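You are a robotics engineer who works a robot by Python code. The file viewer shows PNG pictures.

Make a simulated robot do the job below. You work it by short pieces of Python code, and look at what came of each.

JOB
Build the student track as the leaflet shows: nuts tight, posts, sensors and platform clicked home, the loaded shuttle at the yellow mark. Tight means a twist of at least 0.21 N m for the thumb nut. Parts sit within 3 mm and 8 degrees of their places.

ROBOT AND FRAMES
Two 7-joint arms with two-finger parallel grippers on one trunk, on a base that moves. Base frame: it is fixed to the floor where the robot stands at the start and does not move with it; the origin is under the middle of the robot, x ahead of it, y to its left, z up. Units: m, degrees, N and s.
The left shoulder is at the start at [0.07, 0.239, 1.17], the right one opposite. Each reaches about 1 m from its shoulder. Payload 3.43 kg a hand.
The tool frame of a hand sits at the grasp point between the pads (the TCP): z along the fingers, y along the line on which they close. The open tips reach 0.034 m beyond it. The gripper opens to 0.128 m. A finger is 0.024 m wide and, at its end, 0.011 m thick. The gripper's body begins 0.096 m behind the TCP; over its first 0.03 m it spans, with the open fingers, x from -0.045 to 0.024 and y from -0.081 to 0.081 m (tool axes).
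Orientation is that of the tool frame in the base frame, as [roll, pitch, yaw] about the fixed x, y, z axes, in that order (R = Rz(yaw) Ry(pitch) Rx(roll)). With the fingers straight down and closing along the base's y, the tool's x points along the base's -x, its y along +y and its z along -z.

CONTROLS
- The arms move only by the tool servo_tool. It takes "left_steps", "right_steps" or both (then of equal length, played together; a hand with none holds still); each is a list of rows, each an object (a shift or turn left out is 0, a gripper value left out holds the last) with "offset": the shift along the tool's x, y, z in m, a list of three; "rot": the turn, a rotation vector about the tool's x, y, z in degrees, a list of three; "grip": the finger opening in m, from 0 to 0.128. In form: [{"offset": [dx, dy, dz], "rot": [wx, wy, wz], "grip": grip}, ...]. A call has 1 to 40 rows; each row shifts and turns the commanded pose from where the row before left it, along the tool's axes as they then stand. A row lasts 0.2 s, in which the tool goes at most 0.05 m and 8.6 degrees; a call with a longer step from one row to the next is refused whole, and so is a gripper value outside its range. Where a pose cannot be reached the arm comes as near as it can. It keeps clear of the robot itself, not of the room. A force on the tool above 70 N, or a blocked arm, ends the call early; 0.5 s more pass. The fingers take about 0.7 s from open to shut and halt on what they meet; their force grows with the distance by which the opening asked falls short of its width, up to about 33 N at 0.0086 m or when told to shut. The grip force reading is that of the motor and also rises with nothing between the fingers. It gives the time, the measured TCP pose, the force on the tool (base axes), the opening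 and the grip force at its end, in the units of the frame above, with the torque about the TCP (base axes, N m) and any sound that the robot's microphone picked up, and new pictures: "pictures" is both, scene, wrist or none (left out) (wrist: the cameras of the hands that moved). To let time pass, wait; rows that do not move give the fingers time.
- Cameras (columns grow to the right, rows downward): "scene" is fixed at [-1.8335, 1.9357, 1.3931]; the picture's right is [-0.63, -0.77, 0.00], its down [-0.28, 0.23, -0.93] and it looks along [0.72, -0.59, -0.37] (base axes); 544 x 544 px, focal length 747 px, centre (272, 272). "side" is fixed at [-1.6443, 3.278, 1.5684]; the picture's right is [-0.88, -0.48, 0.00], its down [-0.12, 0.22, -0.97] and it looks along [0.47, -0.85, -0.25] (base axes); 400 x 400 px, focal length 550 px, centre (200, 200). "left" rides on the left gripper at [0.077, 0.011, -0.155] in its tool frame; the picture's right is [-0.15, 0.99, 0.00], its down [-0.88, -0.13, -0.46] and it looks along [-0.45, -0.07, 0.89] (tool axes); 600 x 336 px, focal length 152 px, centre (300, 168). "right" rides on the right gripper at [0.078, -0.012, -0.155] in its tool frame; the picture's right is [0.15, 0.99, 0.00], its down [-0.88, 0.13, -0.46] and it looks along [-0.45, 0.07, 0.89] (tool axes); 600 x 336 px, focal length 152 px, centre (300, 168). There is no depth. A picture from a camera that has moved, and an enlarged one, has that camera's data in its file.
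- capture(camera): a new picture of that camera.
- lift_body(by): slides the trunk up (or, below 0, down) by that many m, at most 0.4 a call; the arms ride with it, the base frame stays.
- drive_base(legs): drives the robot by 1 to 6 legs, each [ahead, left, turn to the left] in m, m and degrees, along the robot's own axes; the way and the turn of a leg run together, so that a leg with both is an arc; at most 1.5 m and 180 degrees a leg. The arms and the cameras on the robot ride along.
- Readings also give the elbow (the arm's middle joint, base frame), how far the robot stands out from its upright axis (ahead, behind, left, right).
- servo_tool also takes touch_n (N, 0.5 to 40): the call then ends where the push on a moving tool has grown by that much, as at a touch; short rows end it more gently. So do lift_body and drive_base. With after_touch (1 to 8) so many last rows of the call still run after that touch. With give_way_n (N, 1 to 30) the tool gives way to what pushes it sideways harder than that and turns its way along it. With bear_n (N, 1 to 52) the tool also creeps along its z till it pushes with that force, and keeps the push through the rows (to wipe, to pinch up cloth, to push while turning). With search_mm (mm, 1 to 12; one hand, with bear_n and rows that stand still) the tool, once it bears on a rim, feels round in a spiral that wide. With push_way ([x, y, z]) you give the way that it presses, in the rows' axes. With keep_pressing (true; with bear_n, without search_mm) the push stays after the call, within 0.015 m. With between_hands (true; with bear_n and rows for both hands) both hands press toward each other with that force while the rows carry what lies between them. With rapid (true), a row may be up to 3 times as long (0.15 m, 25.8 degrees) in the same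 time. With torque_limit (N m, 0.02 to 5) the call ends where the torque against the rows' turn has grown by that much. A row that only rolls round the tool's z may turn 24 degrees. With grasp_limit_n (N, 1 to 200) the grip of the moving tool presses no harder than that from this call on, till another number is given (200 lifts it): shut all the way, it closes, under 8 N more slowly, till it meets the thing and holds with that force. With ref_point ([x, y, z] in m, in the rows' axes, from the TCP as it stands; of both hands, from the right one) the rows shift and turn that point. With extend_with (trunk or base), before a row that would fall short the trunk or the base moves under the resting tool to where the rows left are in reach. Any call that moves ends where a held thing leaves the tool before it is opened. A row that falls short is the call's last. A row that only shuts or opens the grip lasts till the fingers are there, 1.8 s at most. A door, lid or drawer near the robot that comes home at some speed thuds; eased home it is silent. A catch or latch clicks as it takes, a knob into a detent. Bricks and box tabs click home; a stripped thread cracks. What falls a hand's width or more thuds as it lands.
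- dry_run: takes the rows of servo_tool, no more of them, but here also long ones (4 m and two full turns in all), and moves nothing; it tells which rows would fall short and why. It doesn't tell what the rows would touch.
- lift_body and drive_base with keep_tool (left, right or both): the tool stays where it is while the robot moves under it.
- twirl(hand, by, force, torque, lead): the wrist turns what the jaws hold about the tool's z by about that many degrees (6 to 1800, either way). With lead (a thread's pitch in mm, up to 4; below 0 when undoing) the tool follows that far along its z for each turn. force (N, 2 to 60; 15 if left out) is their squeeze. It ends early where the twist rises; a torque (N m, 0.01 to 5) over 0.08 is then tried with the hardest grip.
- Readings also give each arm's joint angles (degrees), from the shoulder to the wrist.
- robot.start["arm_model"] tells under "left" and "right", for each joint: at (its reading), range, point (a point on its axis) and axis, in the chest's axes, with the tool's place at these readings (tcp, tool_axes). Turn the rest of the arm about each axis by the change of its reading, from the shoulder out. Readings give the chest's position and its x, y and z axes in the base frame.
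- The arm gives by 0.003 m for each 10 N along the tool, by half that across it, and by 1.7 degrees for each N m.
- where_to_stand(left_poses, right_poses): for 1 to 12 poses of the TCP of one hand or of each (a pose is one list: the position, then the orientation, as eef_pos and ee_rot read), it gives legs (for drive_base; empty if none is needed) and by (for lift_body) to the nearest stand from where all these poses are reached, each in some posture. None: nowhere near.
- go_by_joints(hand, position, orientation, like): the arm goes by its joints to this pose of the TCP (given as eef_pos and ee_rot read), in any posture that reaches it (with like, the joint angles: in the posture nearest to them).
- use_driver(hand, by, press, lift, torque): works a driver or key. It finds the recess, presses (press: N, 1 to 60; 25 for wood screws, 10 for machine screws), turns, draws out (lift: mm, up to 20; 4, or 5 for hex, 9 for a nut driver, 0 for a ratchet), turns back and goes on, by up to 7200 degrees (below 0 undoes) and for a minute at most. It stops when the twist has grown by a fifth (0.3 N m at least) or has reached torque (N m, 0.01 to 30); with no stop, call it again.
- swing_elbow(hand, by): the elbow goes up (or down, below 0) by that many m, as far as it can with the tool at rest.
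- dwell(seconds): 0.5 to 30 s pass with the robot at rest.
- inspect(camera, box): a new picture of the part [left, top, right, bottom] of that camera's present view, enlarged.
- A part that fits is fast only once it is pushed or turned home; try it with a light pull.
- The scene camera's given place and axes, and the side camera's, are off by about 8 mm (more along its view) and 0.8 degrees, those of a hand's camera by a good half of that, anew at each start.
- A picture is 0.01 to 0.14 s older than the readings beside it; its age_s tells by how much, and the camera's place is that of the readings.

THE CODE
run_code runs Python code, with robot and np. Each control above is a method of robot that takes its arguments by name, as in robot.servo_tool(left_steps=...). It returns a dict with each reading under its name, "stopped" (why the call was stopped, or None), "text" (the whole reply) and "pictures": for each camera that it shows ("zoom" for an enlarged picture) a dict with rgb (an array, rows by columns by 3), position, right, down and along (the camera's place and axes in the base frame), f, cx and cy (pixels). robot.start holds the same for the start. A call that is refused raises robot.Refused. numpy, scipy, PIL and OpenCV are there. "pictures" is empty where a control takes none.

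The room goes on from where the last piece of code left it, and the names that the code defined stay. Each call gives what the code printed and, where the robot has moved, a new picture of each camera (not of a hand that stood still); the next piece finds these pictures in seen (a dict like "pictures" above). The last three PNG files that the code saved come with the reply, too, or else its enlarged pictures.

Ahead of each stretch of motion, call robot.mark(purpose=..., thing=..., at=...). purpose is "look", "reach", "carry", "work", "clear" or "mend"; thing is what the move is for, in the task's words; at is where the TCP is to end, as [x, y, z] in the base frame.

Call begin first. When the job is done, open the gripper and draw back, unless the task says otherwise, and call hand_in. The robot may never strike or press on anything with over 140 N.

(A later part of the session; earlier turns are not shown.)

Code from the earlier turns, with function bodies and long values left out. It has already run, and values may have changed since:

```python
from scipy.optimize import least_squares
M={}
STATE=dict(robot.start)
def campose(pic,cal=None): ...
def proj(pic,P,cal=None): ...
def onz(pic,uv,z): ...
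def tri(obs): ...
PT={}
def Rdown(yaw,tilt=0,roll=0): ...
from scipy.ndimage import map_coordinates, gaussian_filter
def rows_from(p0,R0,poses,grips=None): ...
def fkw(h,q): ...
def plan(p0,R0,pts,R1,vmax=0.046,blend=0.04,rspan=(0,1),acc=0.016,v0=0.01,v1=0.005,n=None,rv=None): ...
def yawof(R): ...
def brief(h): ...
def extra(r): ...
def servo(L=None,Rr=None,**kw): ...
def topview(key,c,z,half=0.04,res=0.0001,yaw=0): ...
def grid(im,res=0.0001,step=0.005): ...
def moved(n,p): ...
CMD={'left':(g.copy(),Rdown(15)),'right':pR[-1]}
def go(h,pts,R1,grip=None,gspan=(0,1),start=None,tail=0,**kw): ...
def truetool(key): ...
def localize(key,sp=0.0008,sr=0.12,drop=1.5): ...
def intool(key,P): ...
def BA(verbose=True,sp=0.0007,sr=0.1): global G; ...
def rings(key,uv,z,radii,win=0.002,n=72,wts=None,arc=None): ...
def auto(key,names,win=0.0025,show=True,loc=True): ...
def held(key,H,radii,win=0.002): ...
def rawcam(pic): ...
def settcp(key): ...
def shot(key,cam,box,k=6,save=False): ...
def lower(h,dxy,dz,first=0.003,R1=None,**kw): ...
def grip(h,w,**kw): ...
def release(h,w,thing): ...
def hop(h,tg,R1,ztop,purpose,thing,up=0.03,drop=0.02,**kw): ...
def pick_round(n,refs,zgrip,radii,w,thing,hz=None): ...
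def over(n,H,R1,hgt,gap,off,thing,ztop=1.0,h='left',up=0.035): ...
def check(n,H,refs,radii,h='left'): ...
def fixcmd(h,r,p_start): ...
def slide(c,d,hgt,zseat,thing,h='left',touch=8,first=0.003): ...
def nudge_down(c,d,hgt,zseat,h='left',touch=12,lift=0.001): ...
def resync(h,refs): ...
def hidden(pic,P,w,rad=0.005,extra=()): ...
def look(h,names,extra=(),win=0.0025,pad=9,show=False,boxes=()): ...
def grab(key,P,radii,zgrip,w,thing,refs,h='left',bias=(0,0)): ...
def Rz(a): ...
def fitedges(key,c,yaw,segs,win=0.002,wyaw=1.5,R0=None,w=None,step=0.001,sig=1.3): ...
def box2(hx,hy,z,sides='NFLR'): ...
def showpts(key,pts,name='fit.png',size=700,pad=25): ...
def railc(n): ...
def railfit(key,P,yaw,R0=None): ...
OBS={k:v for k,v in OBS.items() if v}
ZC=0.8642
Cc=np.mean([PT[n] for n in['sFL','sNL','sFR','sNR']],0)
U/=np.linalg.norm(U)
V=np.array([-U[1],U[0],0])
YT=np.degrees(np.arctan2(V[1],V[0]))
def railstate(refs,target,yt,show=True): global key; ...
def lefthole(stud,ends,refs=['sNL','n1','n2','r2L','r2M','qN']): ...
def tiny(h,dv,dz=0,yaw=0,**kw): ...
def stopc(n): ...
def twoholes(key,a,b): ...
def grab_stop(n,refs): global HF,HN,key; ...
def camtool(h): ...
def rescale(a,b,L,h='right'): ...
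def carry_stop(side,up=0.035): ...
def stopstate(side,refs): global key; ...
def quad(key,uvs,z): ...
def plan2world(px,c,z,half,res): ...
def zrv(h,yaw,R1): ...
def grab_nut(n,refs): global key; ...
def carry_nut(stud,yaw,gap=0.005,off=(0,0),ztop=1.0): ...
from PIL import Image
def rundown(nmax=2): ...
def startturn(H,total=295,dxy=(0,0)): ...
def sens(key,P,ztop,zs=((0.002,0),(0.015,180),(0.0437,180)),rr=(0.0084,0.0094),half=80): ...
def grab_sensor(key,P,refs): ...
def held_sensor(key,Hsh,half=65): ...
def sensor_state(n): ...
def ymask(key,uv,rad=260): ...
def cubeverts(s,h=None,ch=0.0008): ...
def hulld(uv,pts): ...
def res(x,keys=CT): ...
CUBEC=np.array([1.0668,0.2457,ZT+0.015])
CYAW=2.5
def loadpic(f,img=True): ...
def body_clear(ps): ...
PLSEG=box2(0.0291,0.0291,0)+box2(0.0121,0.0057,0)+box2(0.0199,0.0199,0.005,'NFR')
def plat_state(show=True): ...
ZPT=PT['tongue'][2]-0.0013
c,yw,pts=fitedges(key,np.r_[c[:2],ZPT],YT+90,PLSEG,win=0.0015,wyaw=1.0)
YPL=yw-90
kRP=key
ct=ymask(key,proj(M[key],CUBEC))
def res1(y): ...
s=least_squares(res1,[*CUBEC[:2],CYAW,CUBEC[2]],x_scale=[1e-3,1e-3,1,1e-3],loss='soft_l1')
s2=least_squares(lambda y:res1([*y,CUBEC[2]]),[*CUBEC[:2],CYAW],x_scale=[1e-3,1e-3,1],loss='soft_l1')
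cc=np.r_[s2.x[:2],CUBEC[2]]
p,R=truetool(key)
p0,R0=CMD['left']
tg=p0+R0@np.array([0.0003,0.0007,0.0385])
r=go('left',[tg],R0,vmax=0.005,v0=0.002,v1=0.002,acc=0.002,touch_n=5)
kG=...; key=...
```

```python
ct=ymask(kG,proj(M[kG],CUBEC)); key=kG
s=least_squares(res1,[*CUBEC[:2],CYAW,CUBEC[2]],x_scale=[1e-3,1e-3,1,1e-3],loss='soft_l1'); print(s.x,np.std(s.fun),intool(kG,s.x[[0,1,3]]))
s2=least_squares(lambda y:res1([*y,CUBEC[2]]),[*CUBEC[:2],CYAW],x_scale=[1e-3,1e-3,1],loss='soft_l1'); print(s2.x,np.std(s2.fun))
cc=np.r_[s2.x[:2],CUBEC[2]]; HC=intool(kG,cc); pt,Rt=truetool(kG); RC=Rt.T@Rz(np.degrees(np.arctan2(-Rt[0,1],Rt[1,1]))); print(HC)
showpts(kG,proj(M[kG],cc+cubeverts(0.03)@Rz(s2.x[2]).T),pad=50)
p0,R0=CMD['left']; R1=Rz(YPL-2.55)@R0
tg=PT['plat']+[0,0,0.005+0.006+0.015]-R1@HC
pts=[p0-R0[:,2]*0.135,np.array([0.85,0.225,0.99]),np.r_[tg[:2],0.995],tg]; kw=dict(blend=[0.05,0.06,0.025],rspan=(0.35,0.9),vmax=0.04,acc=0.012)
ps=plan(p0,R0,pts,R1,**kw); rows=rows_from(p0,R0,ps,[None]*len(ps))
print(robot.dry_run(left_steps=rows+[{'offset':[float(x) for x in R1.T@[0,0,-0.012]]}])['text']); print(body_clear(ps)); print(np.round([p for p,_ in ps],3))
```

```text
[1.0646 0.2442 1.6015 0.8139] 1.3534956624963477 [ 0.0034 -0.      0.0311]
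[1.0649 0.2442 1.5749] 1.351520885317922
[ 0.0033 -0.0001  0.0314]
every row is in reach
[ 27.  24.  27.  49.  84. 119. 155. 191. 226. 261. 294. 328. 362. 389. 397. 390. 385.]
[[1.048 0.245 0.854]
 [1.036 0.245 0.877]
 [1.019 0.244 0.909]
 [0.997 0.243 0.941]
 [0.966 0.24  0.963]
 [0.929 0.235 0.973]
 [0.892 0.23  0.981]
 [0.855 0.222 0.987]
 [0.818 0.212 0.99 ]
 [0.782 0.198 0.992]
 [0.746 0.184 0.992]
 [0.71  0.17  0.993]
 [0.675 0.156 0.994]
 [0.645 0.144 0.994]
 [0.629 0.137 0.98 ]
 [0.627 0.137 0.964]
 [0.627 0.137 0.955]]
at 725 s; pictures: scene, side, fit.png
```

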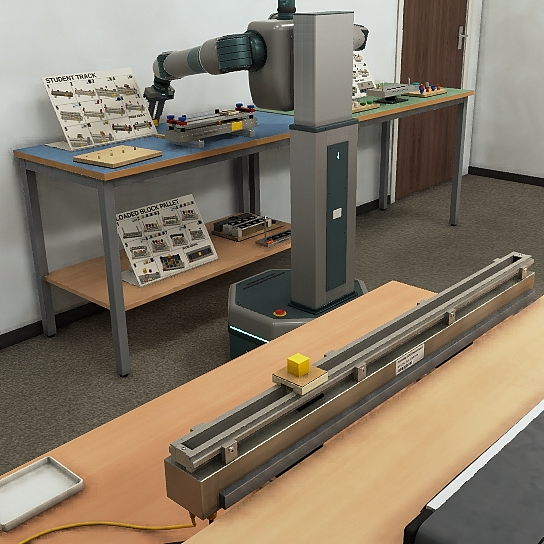

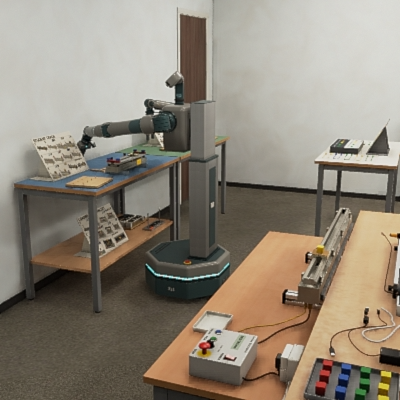

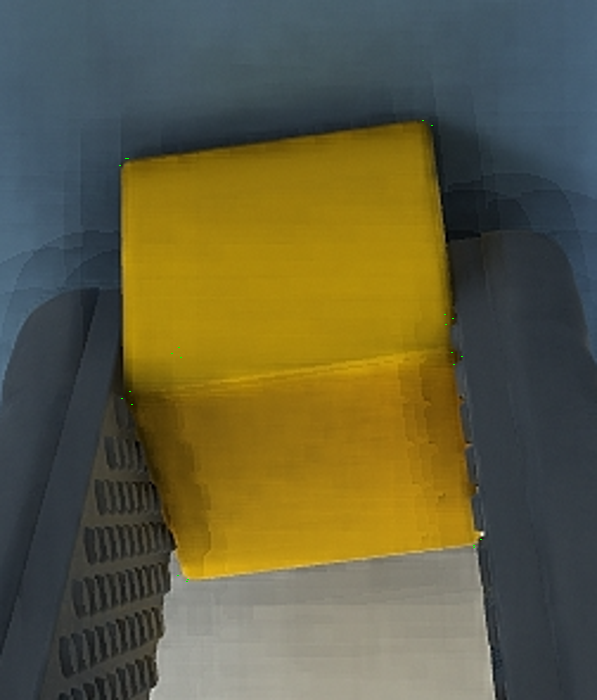

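```python
robot.mark(purpose='carry',thing='yellow cube',at=[float(x) for x in tg])
r=go('left',pts,R1,**kw)
def cube_state():
    global key,ct
    box=[PT['plat']+[a,b,c_] for a in(-0.045,0.045) for b in(-0.045,0.045) for c_ in(0,0.045)]
    kL,it=look('left',['nFR','nNR','nFL','nNL'],box); kR,it2=look('right',['nFR','nNR','nFL','nNL'],box)
    p,R=truetool(kL); c0=p+R@HC; y0=np.degrees(np.arctan2(-R[0,1],R[1,1]))
    return kL,kR,c0,y0
kL,kR,c0,y0=cube_state(); d=PT['plat']-c0; print('cube to platform U,V,z',np.round([d[:2]@U[:2]*1000,d[:2]@V[:2]*1000,d[2]*1000],2),'yaw',y0)
def drawboth(kL,kR,c0,y0,cp=None):
    cp=PT['plat'] if cp is None else cp
    E_=np.array([a+(np.array(b)-a)*t for a,b in [(np.array(a),b) for a,b in PLSEG] for t in np.linspace(0,1,12)])@Rz(YPL+90).T+cp
    W=np.vstack([c0+cubeverts(0.03)@Rz(y0).T,E_]); out=Image.new('RGB',(1500,750))
    for i,k in enumerate((kL,kR)): out.paste(showpts(k,proj(M[k],W),name=None,size=750,pad=30),(750*i,0))
    out.save('fit.png')
drawboth(kL,kR,c0,y0)
z=robot.inspect(camera='scene',box=[205,95,250,135])['pictures']['zoom']; Image.fromarray(z['rgb']).save('a.png')
```

```text
t729.3 left p[0.6258 0.1361 0.9584] yaw 7.40 z[ 0.466   0.057  -0.8829] F[0.8, -0.1, 0.7] T[0.03, -0.03, 0.01] w0.0288 f33.1 q[97.0, -0.3, -95.9, 126.3, -110.7, 97.6, -53.7]
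  > left joints allow a turn about the tool's z of: [120.0, -230.0]
  rows 17 err mm [-1.55 -0.57  3.19] deg [-0.18 -0.02 -0.06]
nFR [0.21 0.36]; nNR [0.29 0.2 ]; nFL [ 0.3 -0. ]; nNL [ 0.41 -0.33]; 
L118 n 4 res [0.4 0.4 0.9 0.3] adj [-0.45 -0.03  0.37] [-0.02  0.04 -0.01]
 true-cmd [-2.    0.92  3.6 ] rot [-0.23  0.06  0.01]
nFR [-0.03  0.82]; nNR [-0.48  0.81]; 
R119 n 2 res [0.3 0.2] adj [ 0.32  0.39 -1.01] [-0.03 -0.03  0.01]
 true-cmd [-0.51 -2.31  1.6 ] rot [ 0.12  0.03 -0.16]
cube to platform U,V,z [  1.07   1.91 -29.58] yaw 7.377326699101456
at 729 s; pictures: scene, left, side, fit.png, a.png
```

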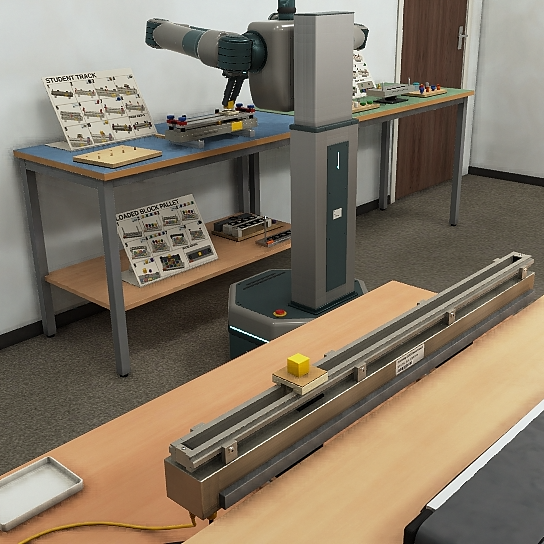

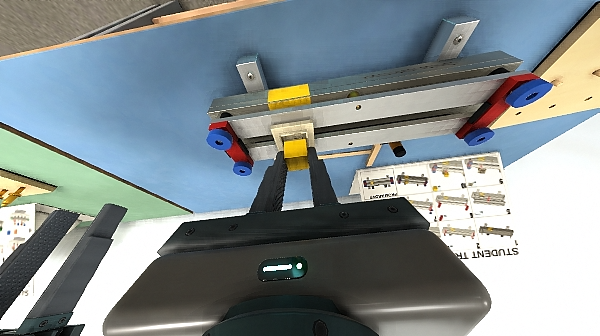

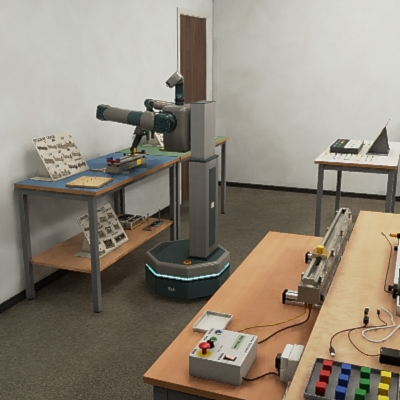

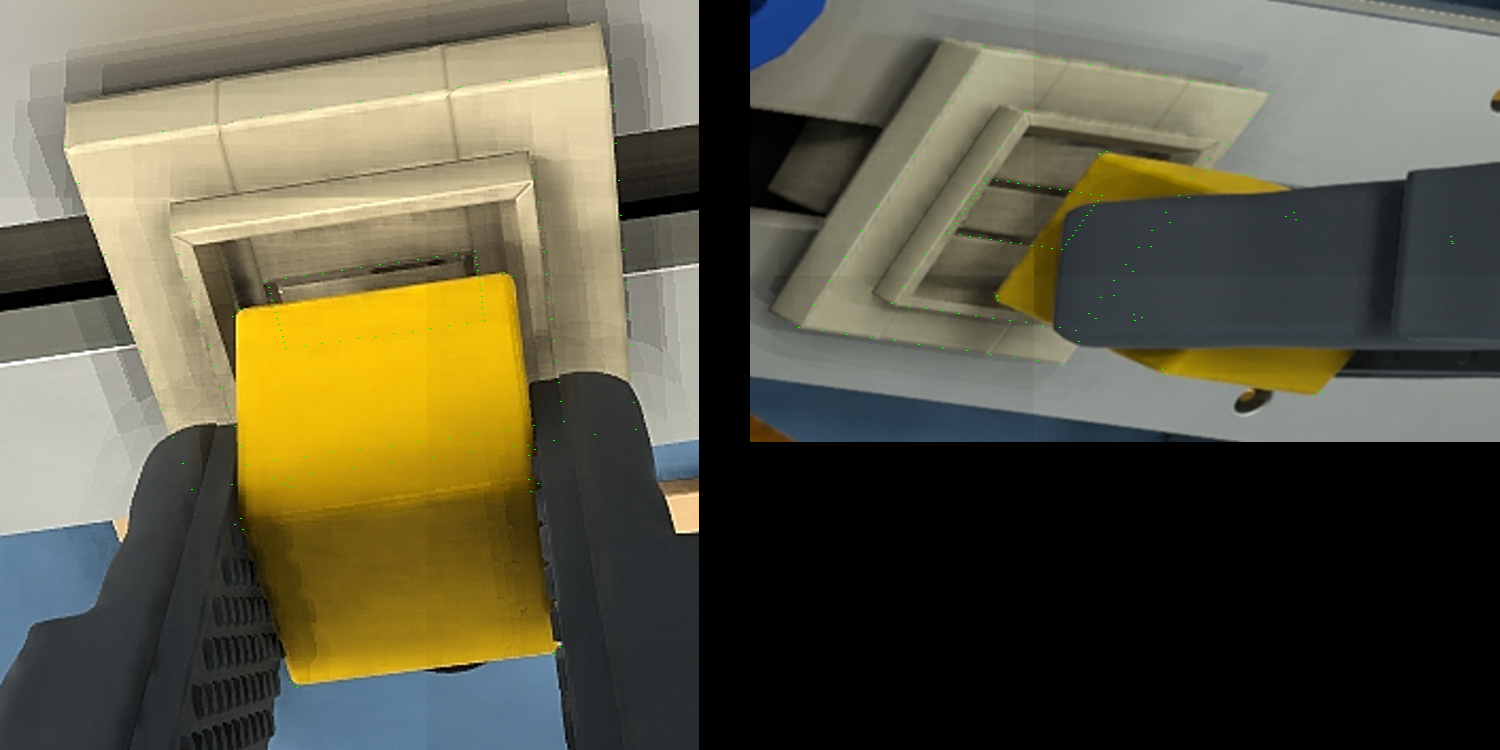

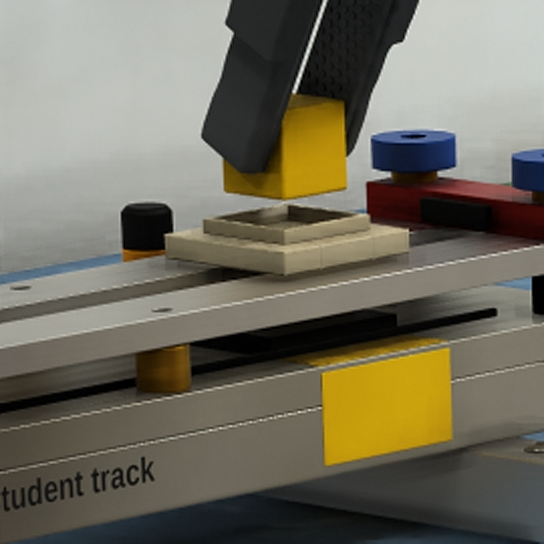

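```python
robot.mark(purpose='carry',thing='yellow cube',at=[float(x) for x in CMD['left'][0]+[d[0],d[1],-0.0146]])
r=lower('left',d*0.75,0.0152,first=0.004,touch_n=3,vmax=0.0025); fixcmd('left',r,None)
kL,kR,c0,y0=cube_state(); d=PT['plat']-c0; print('cube to platform U,V,z',np.round([d[:2]@U[:2]*1000,d[:2]@V[:2]*1000,d[2]*1000],2),'yaw',y0)
drawboth(kL,kR,c0,y0)
z=robot.inspect(camera='scene',box=[205,95,250,135])['pictures']['zoom']; Image.fromarray(z['rgb']).save('a.png')
```

```text
t731.4 left p[0.627  0.1348 0.9448] yaw 7.40 z[ 0.466   0.057  -0.8829] F[0.2, -0.1, -0.6] T[0.01, -0.03, 0.02] w0.0288 f33.1 q[95.9, -0.7, -97.4, 125.6, -112.4, 97.1, -53.7]
  > left joints allow a turn about the tool's z of: [130.0, -230.0]
  > stopped in row 7 (left hand): the force on the tool changed by as much as was asked; the commanded pose now lies on the row's line, as far along as the tool got
  STOPPED stopped in row 7 (left hand): the force on the tool changed by as much as was asked; the commanded pose now lies on the row's line, as far along as the tool got
  rows 7 err mm [-1.88 -1.26  4.79] deg [-0.18 -0.02 -0.06]
nFR [-1.35  0.18]; nNR [-1.17  0.25]; nFL [-1.2 -1.2]; nNL [-0.82 -1.58]; 
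drop [('nFL', 1.6)]
L120 n 3 res [0.2 0.1 0. ] adj [0.47 0.01 0.59] [ 0.02 -0.    0.03]
 true-cmd [-1.37 -0.62  0.33] rot [-0.18 -0.02  0.05]
nFR [-0.05  0.77]; nNR [-0.48  0.75]; 
R121 n 2 res [0.3 0.2] adj [ 0.32  0.39 -0.96] [-0.02 -0.03  0.01]
 true-cmd [-0.44 -2.22  1.52] rot [ 0.11  0.04 -0.16]
cube to platform U,V,z [ -1.32   0.01 -15.93] yaw 7.4184565548171495
at 731 s; pictures: scene, left, side, fit.png, a.png
```

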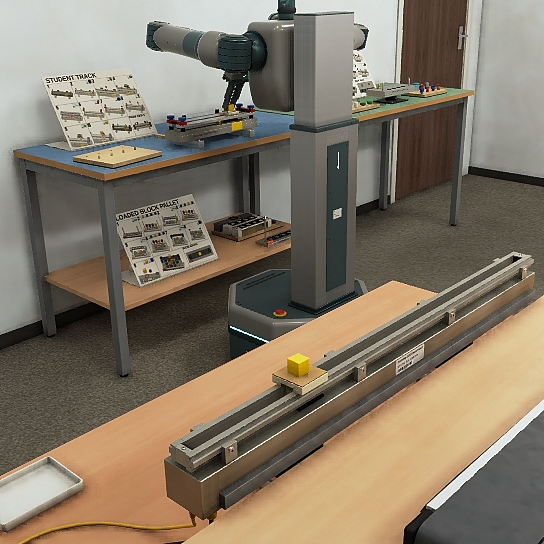

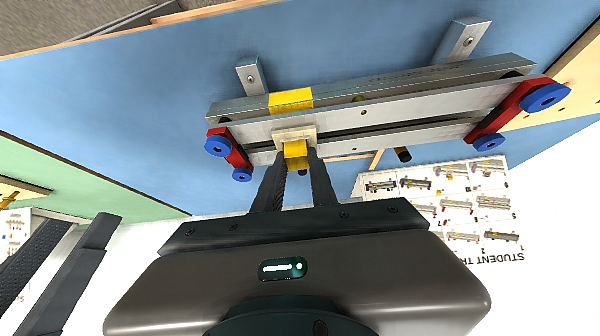

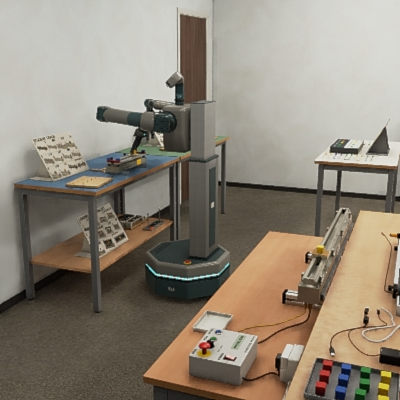

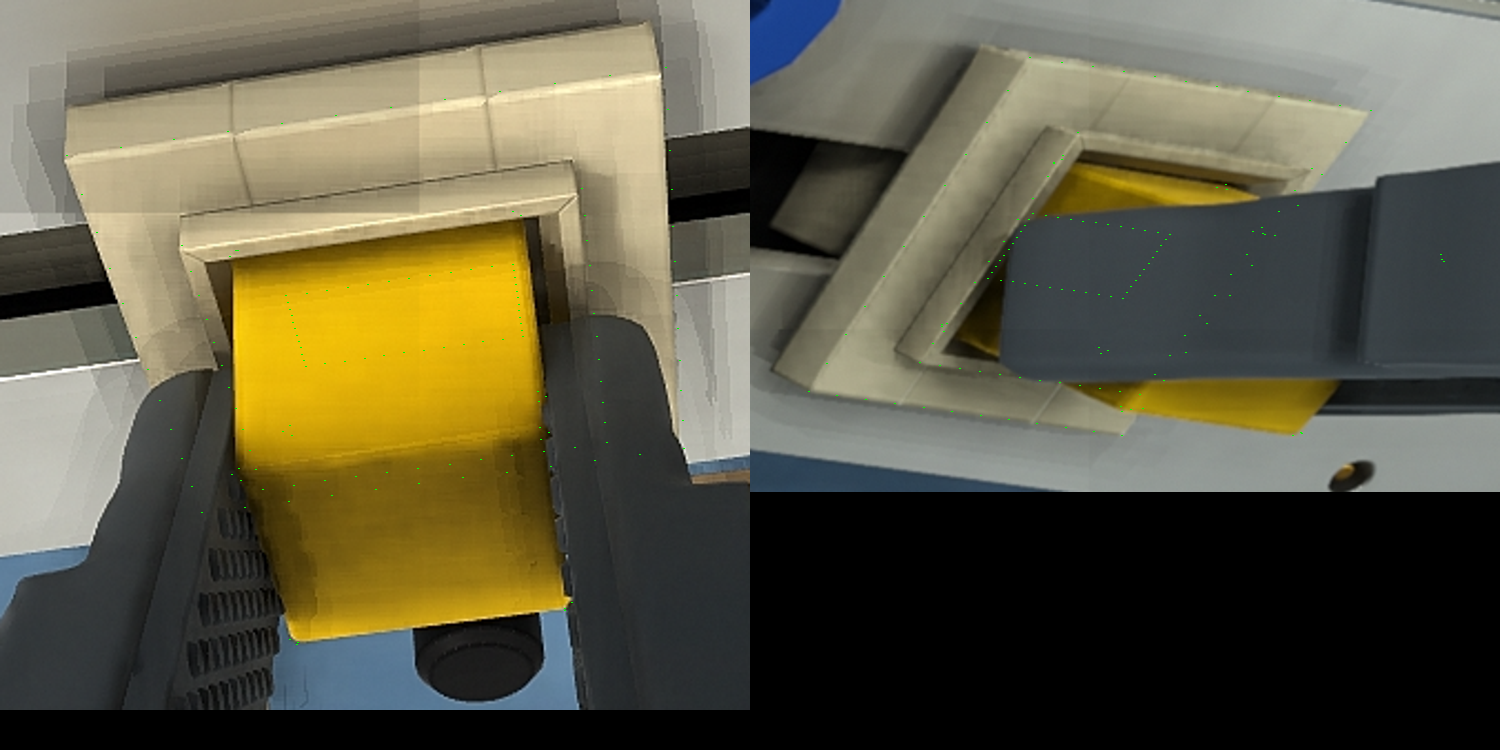

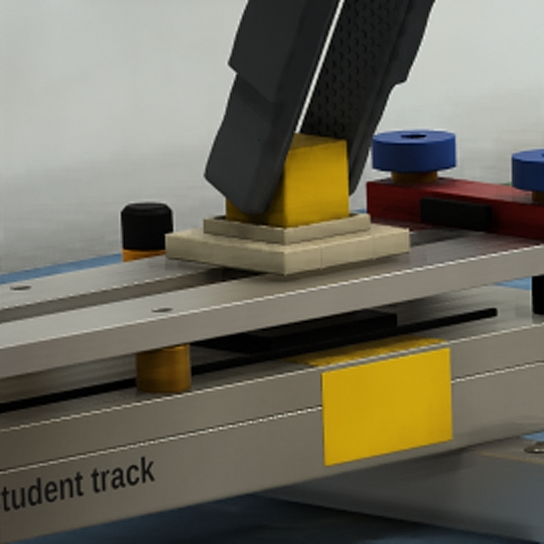

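```python
r=lower('left',-0.0006*U[:2],0.0018,first=0.0004,touch_n=2.5,vmax=0.001); fixcmd('left',r,None)
kL,kR,c0,y0=cube_state()
PLV=[s_ for s_ in PLSEG]
def platfit(k):
    segs=box2(0.0291,0.0291,0,'NFL')+box2(0.0199,0.0199,0.005,'L')
    c,yw,pts=fitedges(k,PT['plat'],YPL+90,segs,win=0.0015,wyaw=1.0); print(k,'platform from mark U,V',np.round([(c-PT['mark'])[:2]@U[:2]*1000,(c-PT['mark'])[:2]@V[:2]*1000],2),'yaw',round(yw-90,2)); return c
cp=platfit(kL); d=cp-c0; print('cube to platform U,V,z',np.round([d[:2]@U[:2]*1000,d[:2]@V[:2]*1000,d[2]*1000],2),'yaw',y0)
drawboth(kL,kR,c0,y0,cp)
```

```text
t732.5 left p[0.6267 0.1351 0.9448] yaw 7.40 z[ 0.466   0.057  -0.8829] F[0.8, -0.3, 1.3] T[-0.01, -0.02, 0.0] w0.0288 f33.1 q[95.9, -0.7, -97.4, 125.7, -112.4, 97.1, -53.6]
  > left joints allow a turn about the tool's z of: [130.0, -230.0]
  > stopped in row 2 (left hand): the force on the tool changed by as much as was asked; the commanded pose now lies on the row's line, as far along as the tool got
  STOPPED stopped in row 2 (left hand): the force on the tool changed by as much as was asked; the commanded pose now lies on the row's line, as far along as the tool got
  rows 2 err mm [-2.1  -1.56  1.8 ] deg [-0.18 -0.02 -0.06]
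nFR [-1.2  0. ]; nNR [-1.09  0.21]; nFL [-1.1 -1.2]; nNL [-0.75 -1.53]; 
L122 n 4 res [0.3 0.1 1.3 0.3] adj [0.59 0.11 0.7 ] [0.01 0.06 0.03]
 true-cmd [-1.57 -0.83  0.31] rot [-0.21  0.03  0.03]
nFR [-0.02  0.83]; nNR [-0.43  0.8 ]; 
R123 n 2 res [0.3 0.2] adj [ 0.29  0.32 -0.9 ] [-0.03 -0.02  0.01]
 true-cmd [-0.48 -2.31  1.58] rot [ 0.11  0.04 -0.17]
L122 platform from mark U,V [0.43 0.71] yaw 7.37
cube to platform U,V,z [ -0.5    1.38 -15.89] yaw 7.398750740348261
at 732 s; pictures: scene, side, fit.png
```

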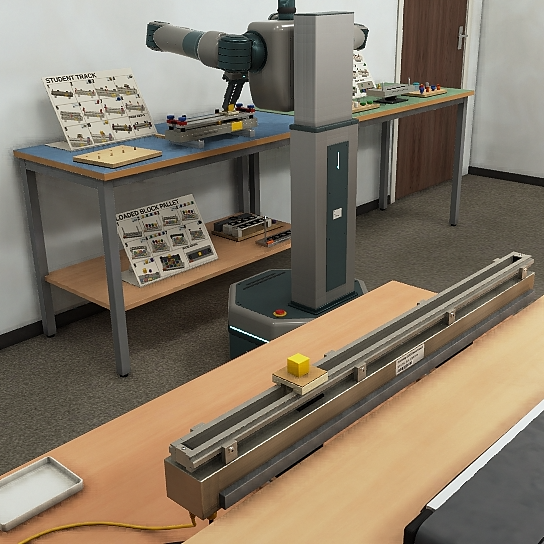

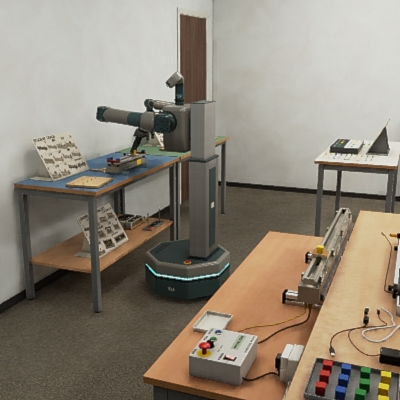

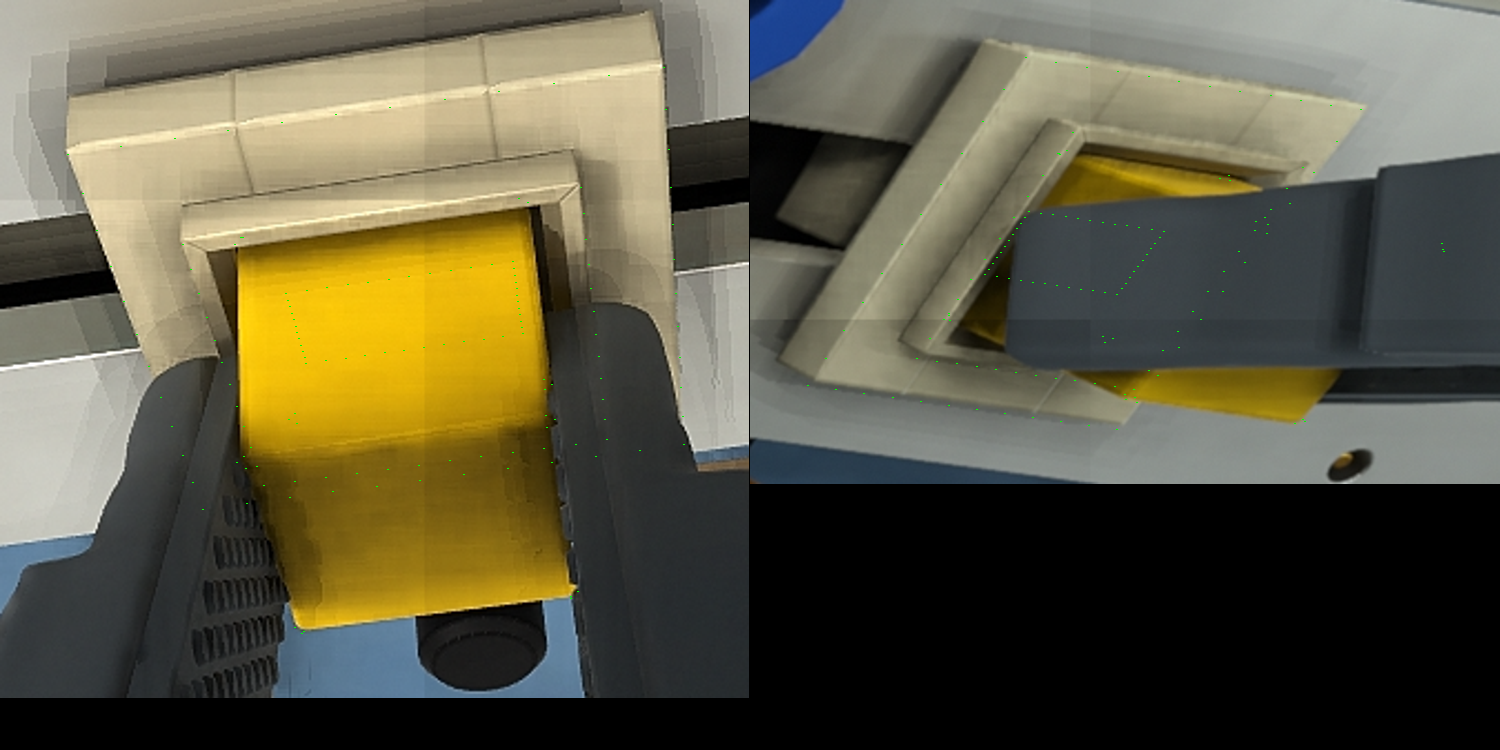

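```python
release('left',0.048,'yellow cube')
kL,kR,c1,y1=cube_state(); cp=platfit(kL)
drawboth(kL,kR,c0,y0,cp)
z=robot.inspect(camera='scene',box=[205,95,250,135])['pictures']['zoom']; Image.fromarray(z['rgb']).save('a.png')
```

```text
t733.0 left p[0.6274 0.1362 0.9452] yaw 7.30 z[ 0.4646  0.056  -0.8838] F[0.1, -0.3, 0.5] T[0.0, -0.02, 0.0] w0.0478 f0.0 q[95.9, -0.6, -97.4, 125.8, -112.3, 97.1, -53.6]
  > left_mean force: [0.05, -0.07, -0.13]
  > right_mean force: [0.41, -0.04, 0.13]
  > left joints allow a turn about the tool's z of: [130.0, -230.0]
nFR [0.  0.3]; nNR [0.22 0.3 ]; nFL [-0.9 -0.9]; nNL [-0.44 -1.09]; 
L124 n 4 res [0.4 0.2 1.1 0.3] adj [-0.26 -0.06  0.35] [ 0.05  0.02 -0.08]
 true-cmd [-1.95 -0.41  0.44] rot [-0.18  0.17  0.01]
nFR [-0.05  0.78]; nNR [-0.48  0.78]; 
R125 n 2 res [0.3 0.2] adj [ 0.32  0.38 -0.97] [-0.03 -0.03  0.01]
 true-cmd [-0.49 -2.21  1.65] rot [ 0.12  0.02 -0.15]
L124 platform from mark U,V [0.5  0.73] yaw 7.18
at 733 s; pictures: scene, left, side, fit.png, a.png
```

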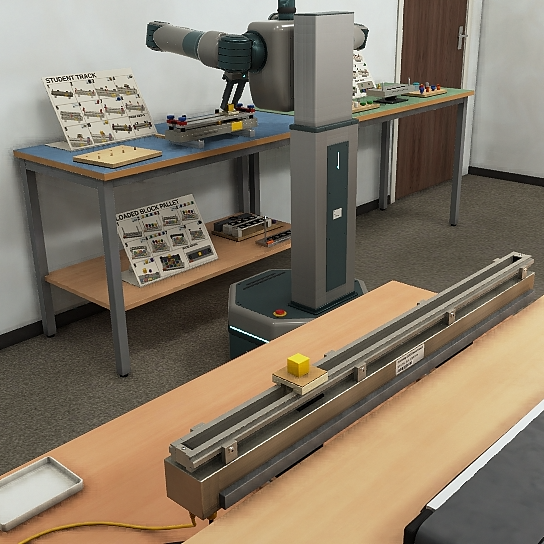

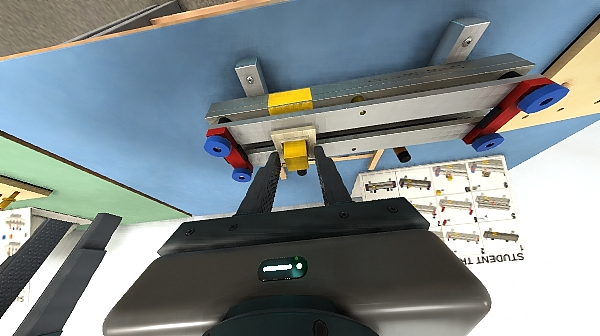

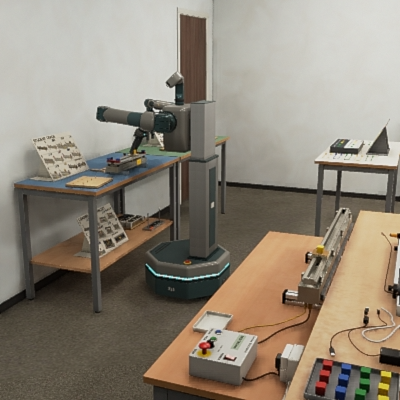

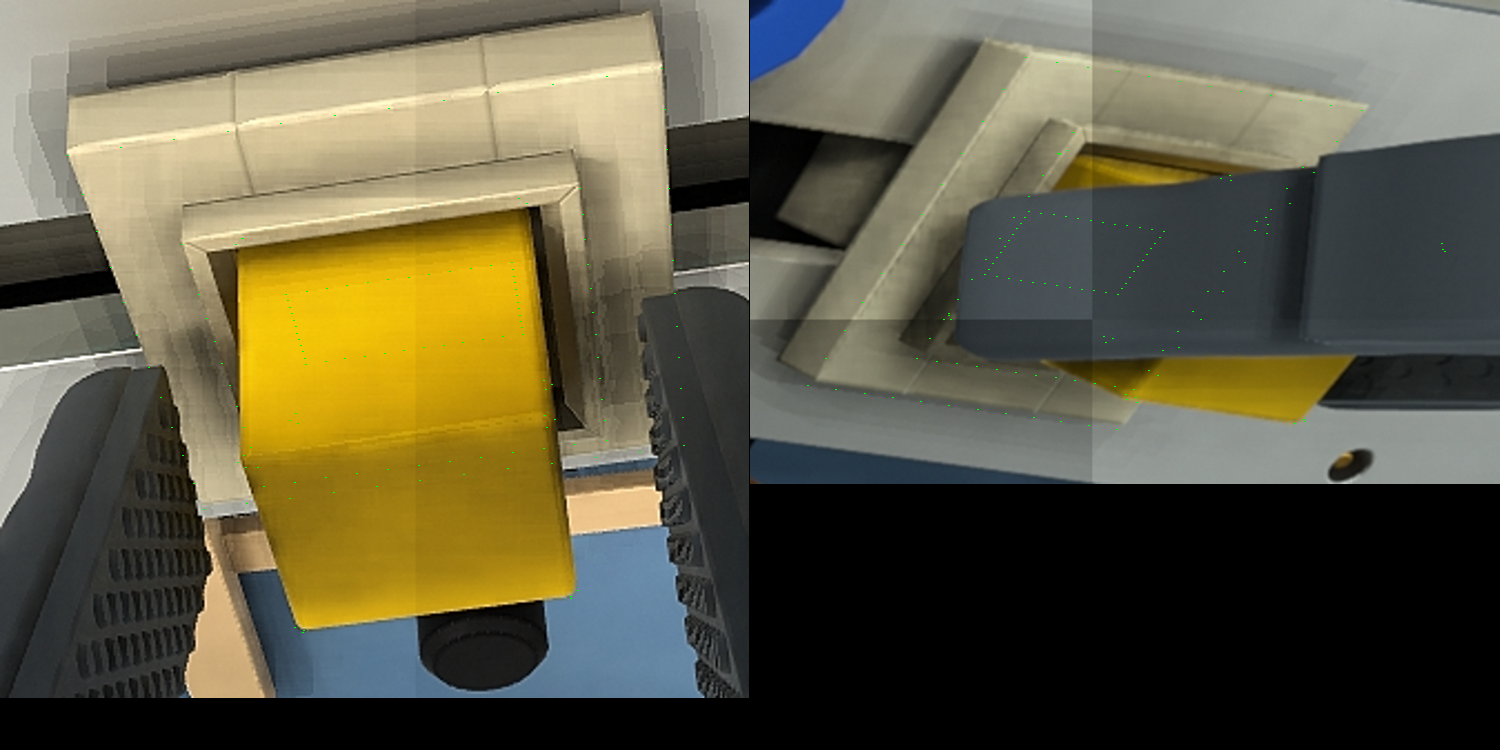

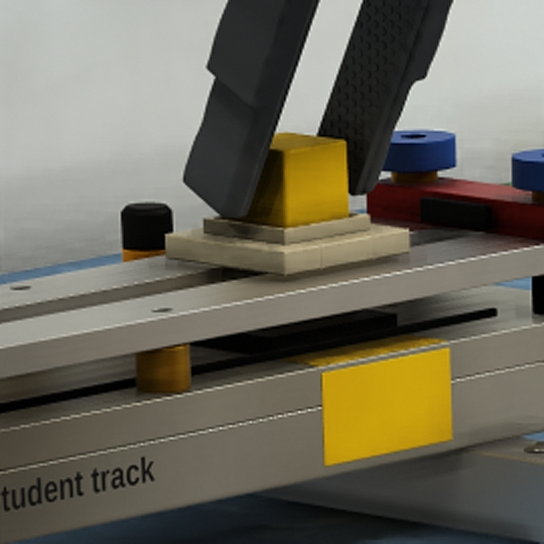

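```python
p0,R0=CMD['left']; tg=np.array([0.615,0.27,1.05])
robot.mark(purpose='clear',thing='yellow cube',at=[float(x) for x in tg])
r=go('left',[np.r_[p0[:2],1.03],tg],Rdown(YT,12),blend=0.04,rspan=(0.25,1.0),grip=0.07,gspan=(0.6,0.9))
box=[Cc+a*np.r_[U[:2],0]+b*np.r_[V[:2],0] for a in(-0.22,0.22) for b in(-0.07,0.09)]
box=[np.r_[b[:2],0.88] for b in box]
kF,it=look('left',['nFR','nNR','nFL','nNL'],box); cp=platfit(kF)
im=Image.fromarray(M[kF]['rgb']); im.thumbnail((1800,1200)); im.save('b.png')
z=robot.inspect(camera='scene',box=[160,85,265,150])['pictures']['zoom']; Image.fromarray(z['rgb']).save('a.png')
```

```text
t735.0 left p[0.6128 0.2696 1.0503] yaw 7.50 z[ 0.2117  0.0243 -0.977 ] F[-0.8, -0.2, -0.3] T[-0.04, 0.0, 0.03] w0.0698 f0.0 q[100.8, 22.9, -80.9, 130.3, -85.8, 97.1, -72.6]
  > left joints allow a turn about the tool's z of: [100.0, -240.0]
  rows 8 err mm [-2.2 -0.4  0.3] deg [-0.15 -0.32 -0.17]
nFR [-0.35  0.91]; nNR [-0.41  0.87]; nFL [-0.46  1.85]; nNL [-0.64  1.35]; 
L126 n 4 res [0.1 0.  1.  0.3] adj [ 0.75 -0.61 -0.59] [-0.08  0.   -0.05]
 true-cmd [-1.71  0.73 -0.17] rot [-0.34 -0.22 -0.32]
L126 platform from mark U,V [ 0.56 -0.32] yaw 7.23
at 735 s; pictures: scene, left, side, b.png, a.png
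```

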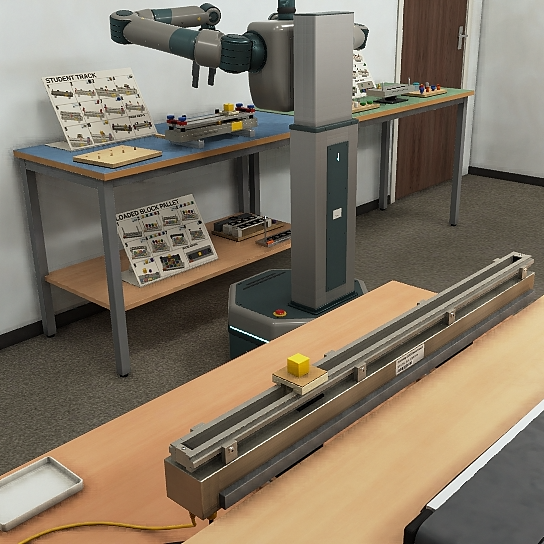

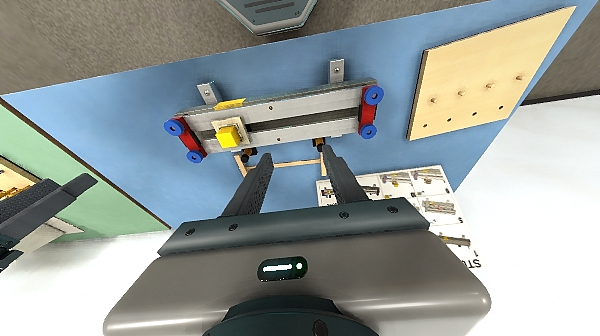

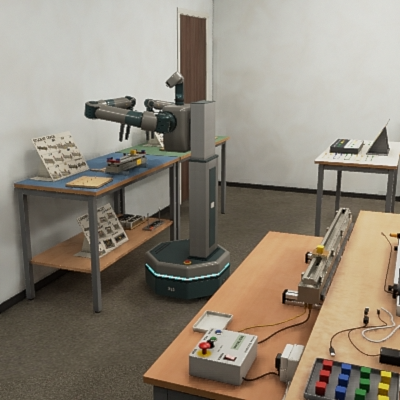

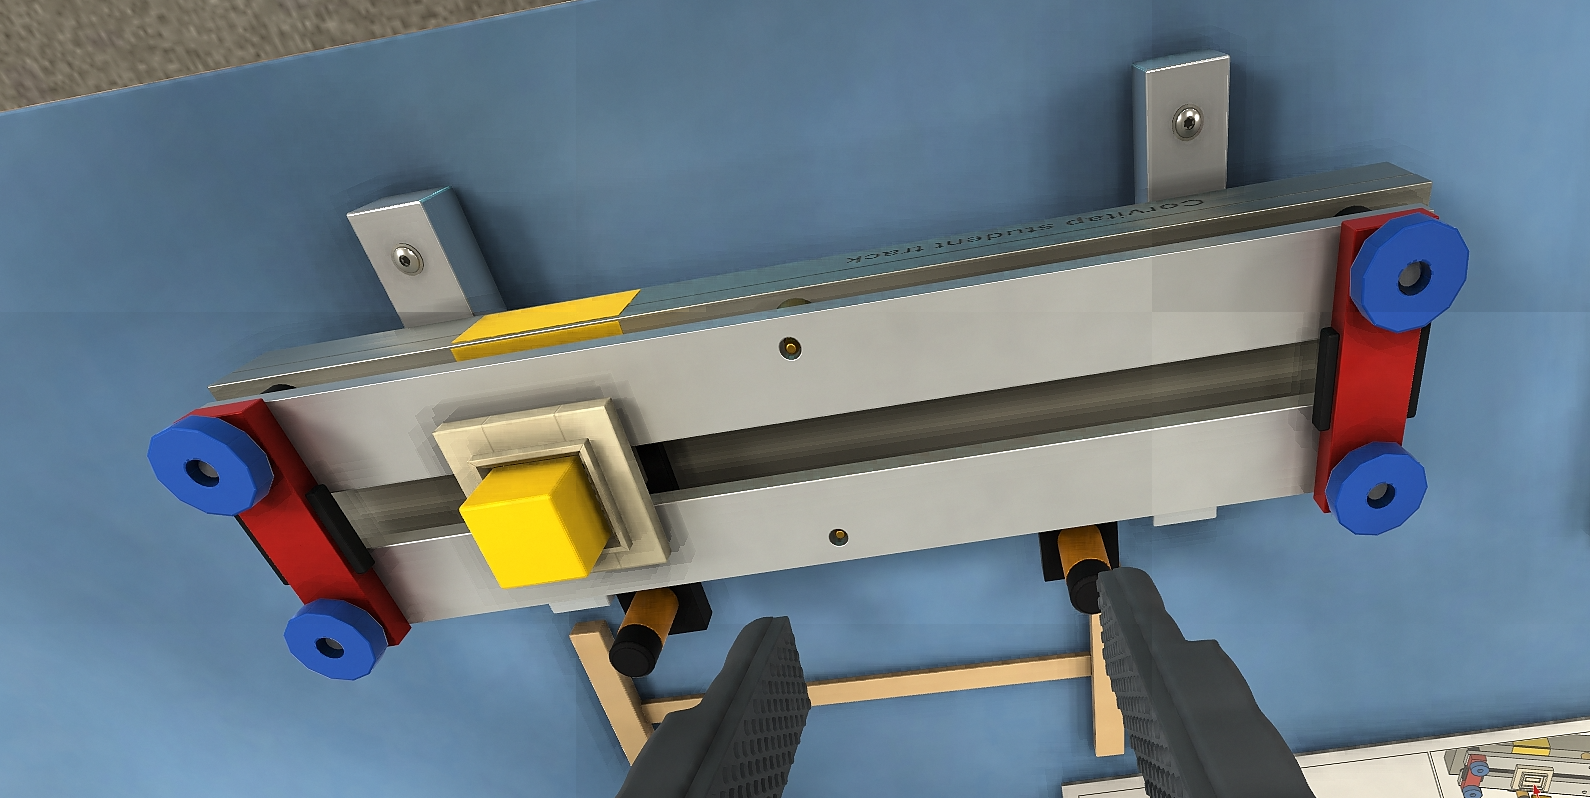

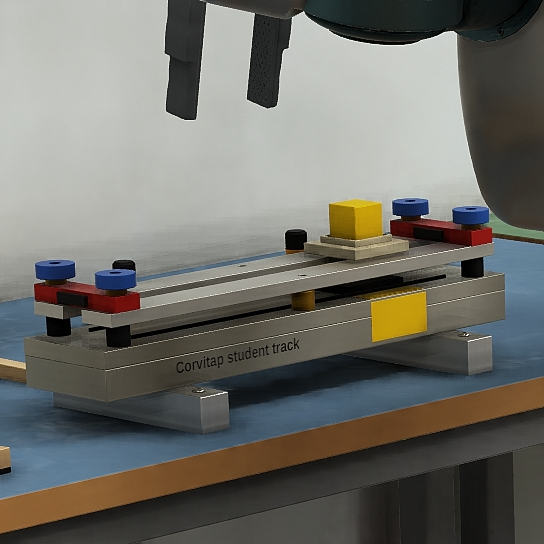

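```python
print(M[kF]['rgb'].shape)
a=onz(M[kF],np.array([452,344.]),ZC); b=onz(M[kF],np.array([621,317.]),ZC)
uu=lambda P:round((P-Cc)[:2]@U[:2]*1000,1) if len(Cc)==3 else round((P[:2]-Cc)@U[:2]*1000,1)
print('mark ends',uu(a),uu(b),'middle',uu((a+b)/2),'platform',uu(cp))
kR,it2=look('right',['nFR','nNR','nFL','nNL'],[PT['plat']+[a_,b_,c_] for a_ in(-0.045,0.045) for b_ in(-0.045,0.045) for c_ in(0,0.045)]+[PT['oL']+[0,0,0.05],PT['oR']+[0,0,0.05]])
cts={k:ymask(k,proj(M[k],cp+[0,0,0.028])) for k in(kF,kR)}
s=least_squares(lambda y:np.concatenate([hulld(proj(M[k],y[:3]+cubeverts(0.03)@Rz(y[3]).T),cts[k]) for k in cts]),[*(cp+[0,0,0.015]),YT],x_scale=[1e-3]*3+[1],loss='cauchy')
print('cube rel. platform mm',np.round((s.x[:3]-cp)*1000,1),'yaw',round(s.x[3],1))
for n in('nFR','nNR'):
    print(n,np.round(tri([(k,OBS[k][n]) for k in(kF,kR,'L124','R115') if n in OBS[k]]),4))
for n in('nFL','nNL'):
    print(n,np.round(tri([(k,OBS[k][n]) for k in(kF,'L124','L106','R115') if n in OBS[k]]),4))
im=Image.fromarray(M[kR]['rgb']); im.thumbnail((1500,1000)); im.save('b.png')
print(STATE['left_grip_width'],STATE['right_grip_width'])
```

```text
(798, 1590, 3)
mark ends 118.9 58.7 middle 88.8 platform 90.6
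nFR [-0.1   0.67]; nNR [-0.47  0.52]; 
R127 n 2 res [0.3 0.3] adj [ 0.31  0.34 -0.72] [-0.02  0.   -0.02]
 true-cmd [-0.68 -2.26  1.86] rot [ 0.13  0.06 -0.19]
cube rel. platform mm [-0.1 -0.  16. ] yaw 8.1
nFR [0.686  0.0485 0.9172]
nNR [0.6186 0.0394 0.9172]
nFL [0.6369 0.4155 0.9171]
nNL [0.5694 0.4064 0.9172]
0.0698 0.0718
at 735 s; pictures: b.png
```

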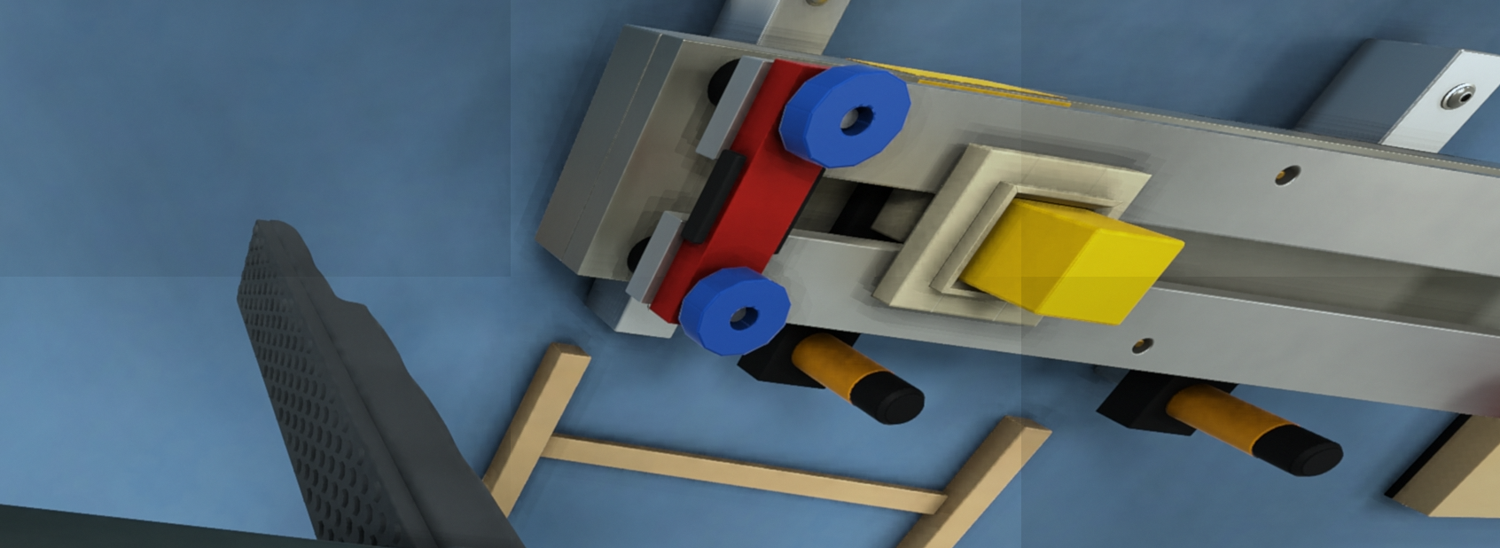

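```python
Ux=np.r_[U[:2],0]; Vx=np.r_[V[:2],0]; C3=np.r_[Cc[:2],0]
for k in('R115','R114','L124','L120','L96','L98',kF):
    for v,z in[(-0.047,ZC),(-0.05,ZC-0.012)]:
        us=np.arange(0.04,0.14,0.0001); P=C3+us[:,None]*Ux+v*Vx+[0,0,z]; q=proj(M[k],P)-0.5; H_,W_=M[k]['rgb'].shape[:2]
        if q.min()<0 or q[:,0].max()>W_-1 or q[:,1].max()>H_-1: continue
        col=np.stack([map_coordinates(M[k]['rgb'][...,i].astype(float),[q[:,1],q[:,0]],order=1) for i in range(3)],-1); s_=(col[:,0]-col[:,2])/(col[:,0]+5)
        y_=us[s_>0.5*(s_.max()+np.median(s_[:80]))]
        if s_.max()>0.5: print(k,v,'ends',round(y_.min()*1000,1),round(y_.max()*1000,1),'middle',round((y_.min()+y_.max())*500,1),'camera U',round((campose(M[k])[0]-C3)@Ux*1000))
```

```text
R115 -0.047 ends 60.5 120.0 middle 90.3 camera U 104
R114 -0.047 ends 60.6 120.0 middle 90.3 camera U 104
L124 -0.047 ends 60.3 119.7 middle 90.0 camera U 74
L124 -0.05 ends 60.4 118.8 middle 89.6 camera U 74
L120 -0.047 ends 60.3 119.7 middle 90.0 camera U 75
L120 -0.05 ends 60.4 118.7 middle 89.6 camera U 75
L126 -0.047 ends 58.3 118.9 middle 88.6 camera U -62
L126 -0.05 ends 53.5 112.2 middle 82.9 camera U -62
at 735 s; pictures: none, as the robot has not moved
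```

Request:
hand_in()

```text
Handed in.
```

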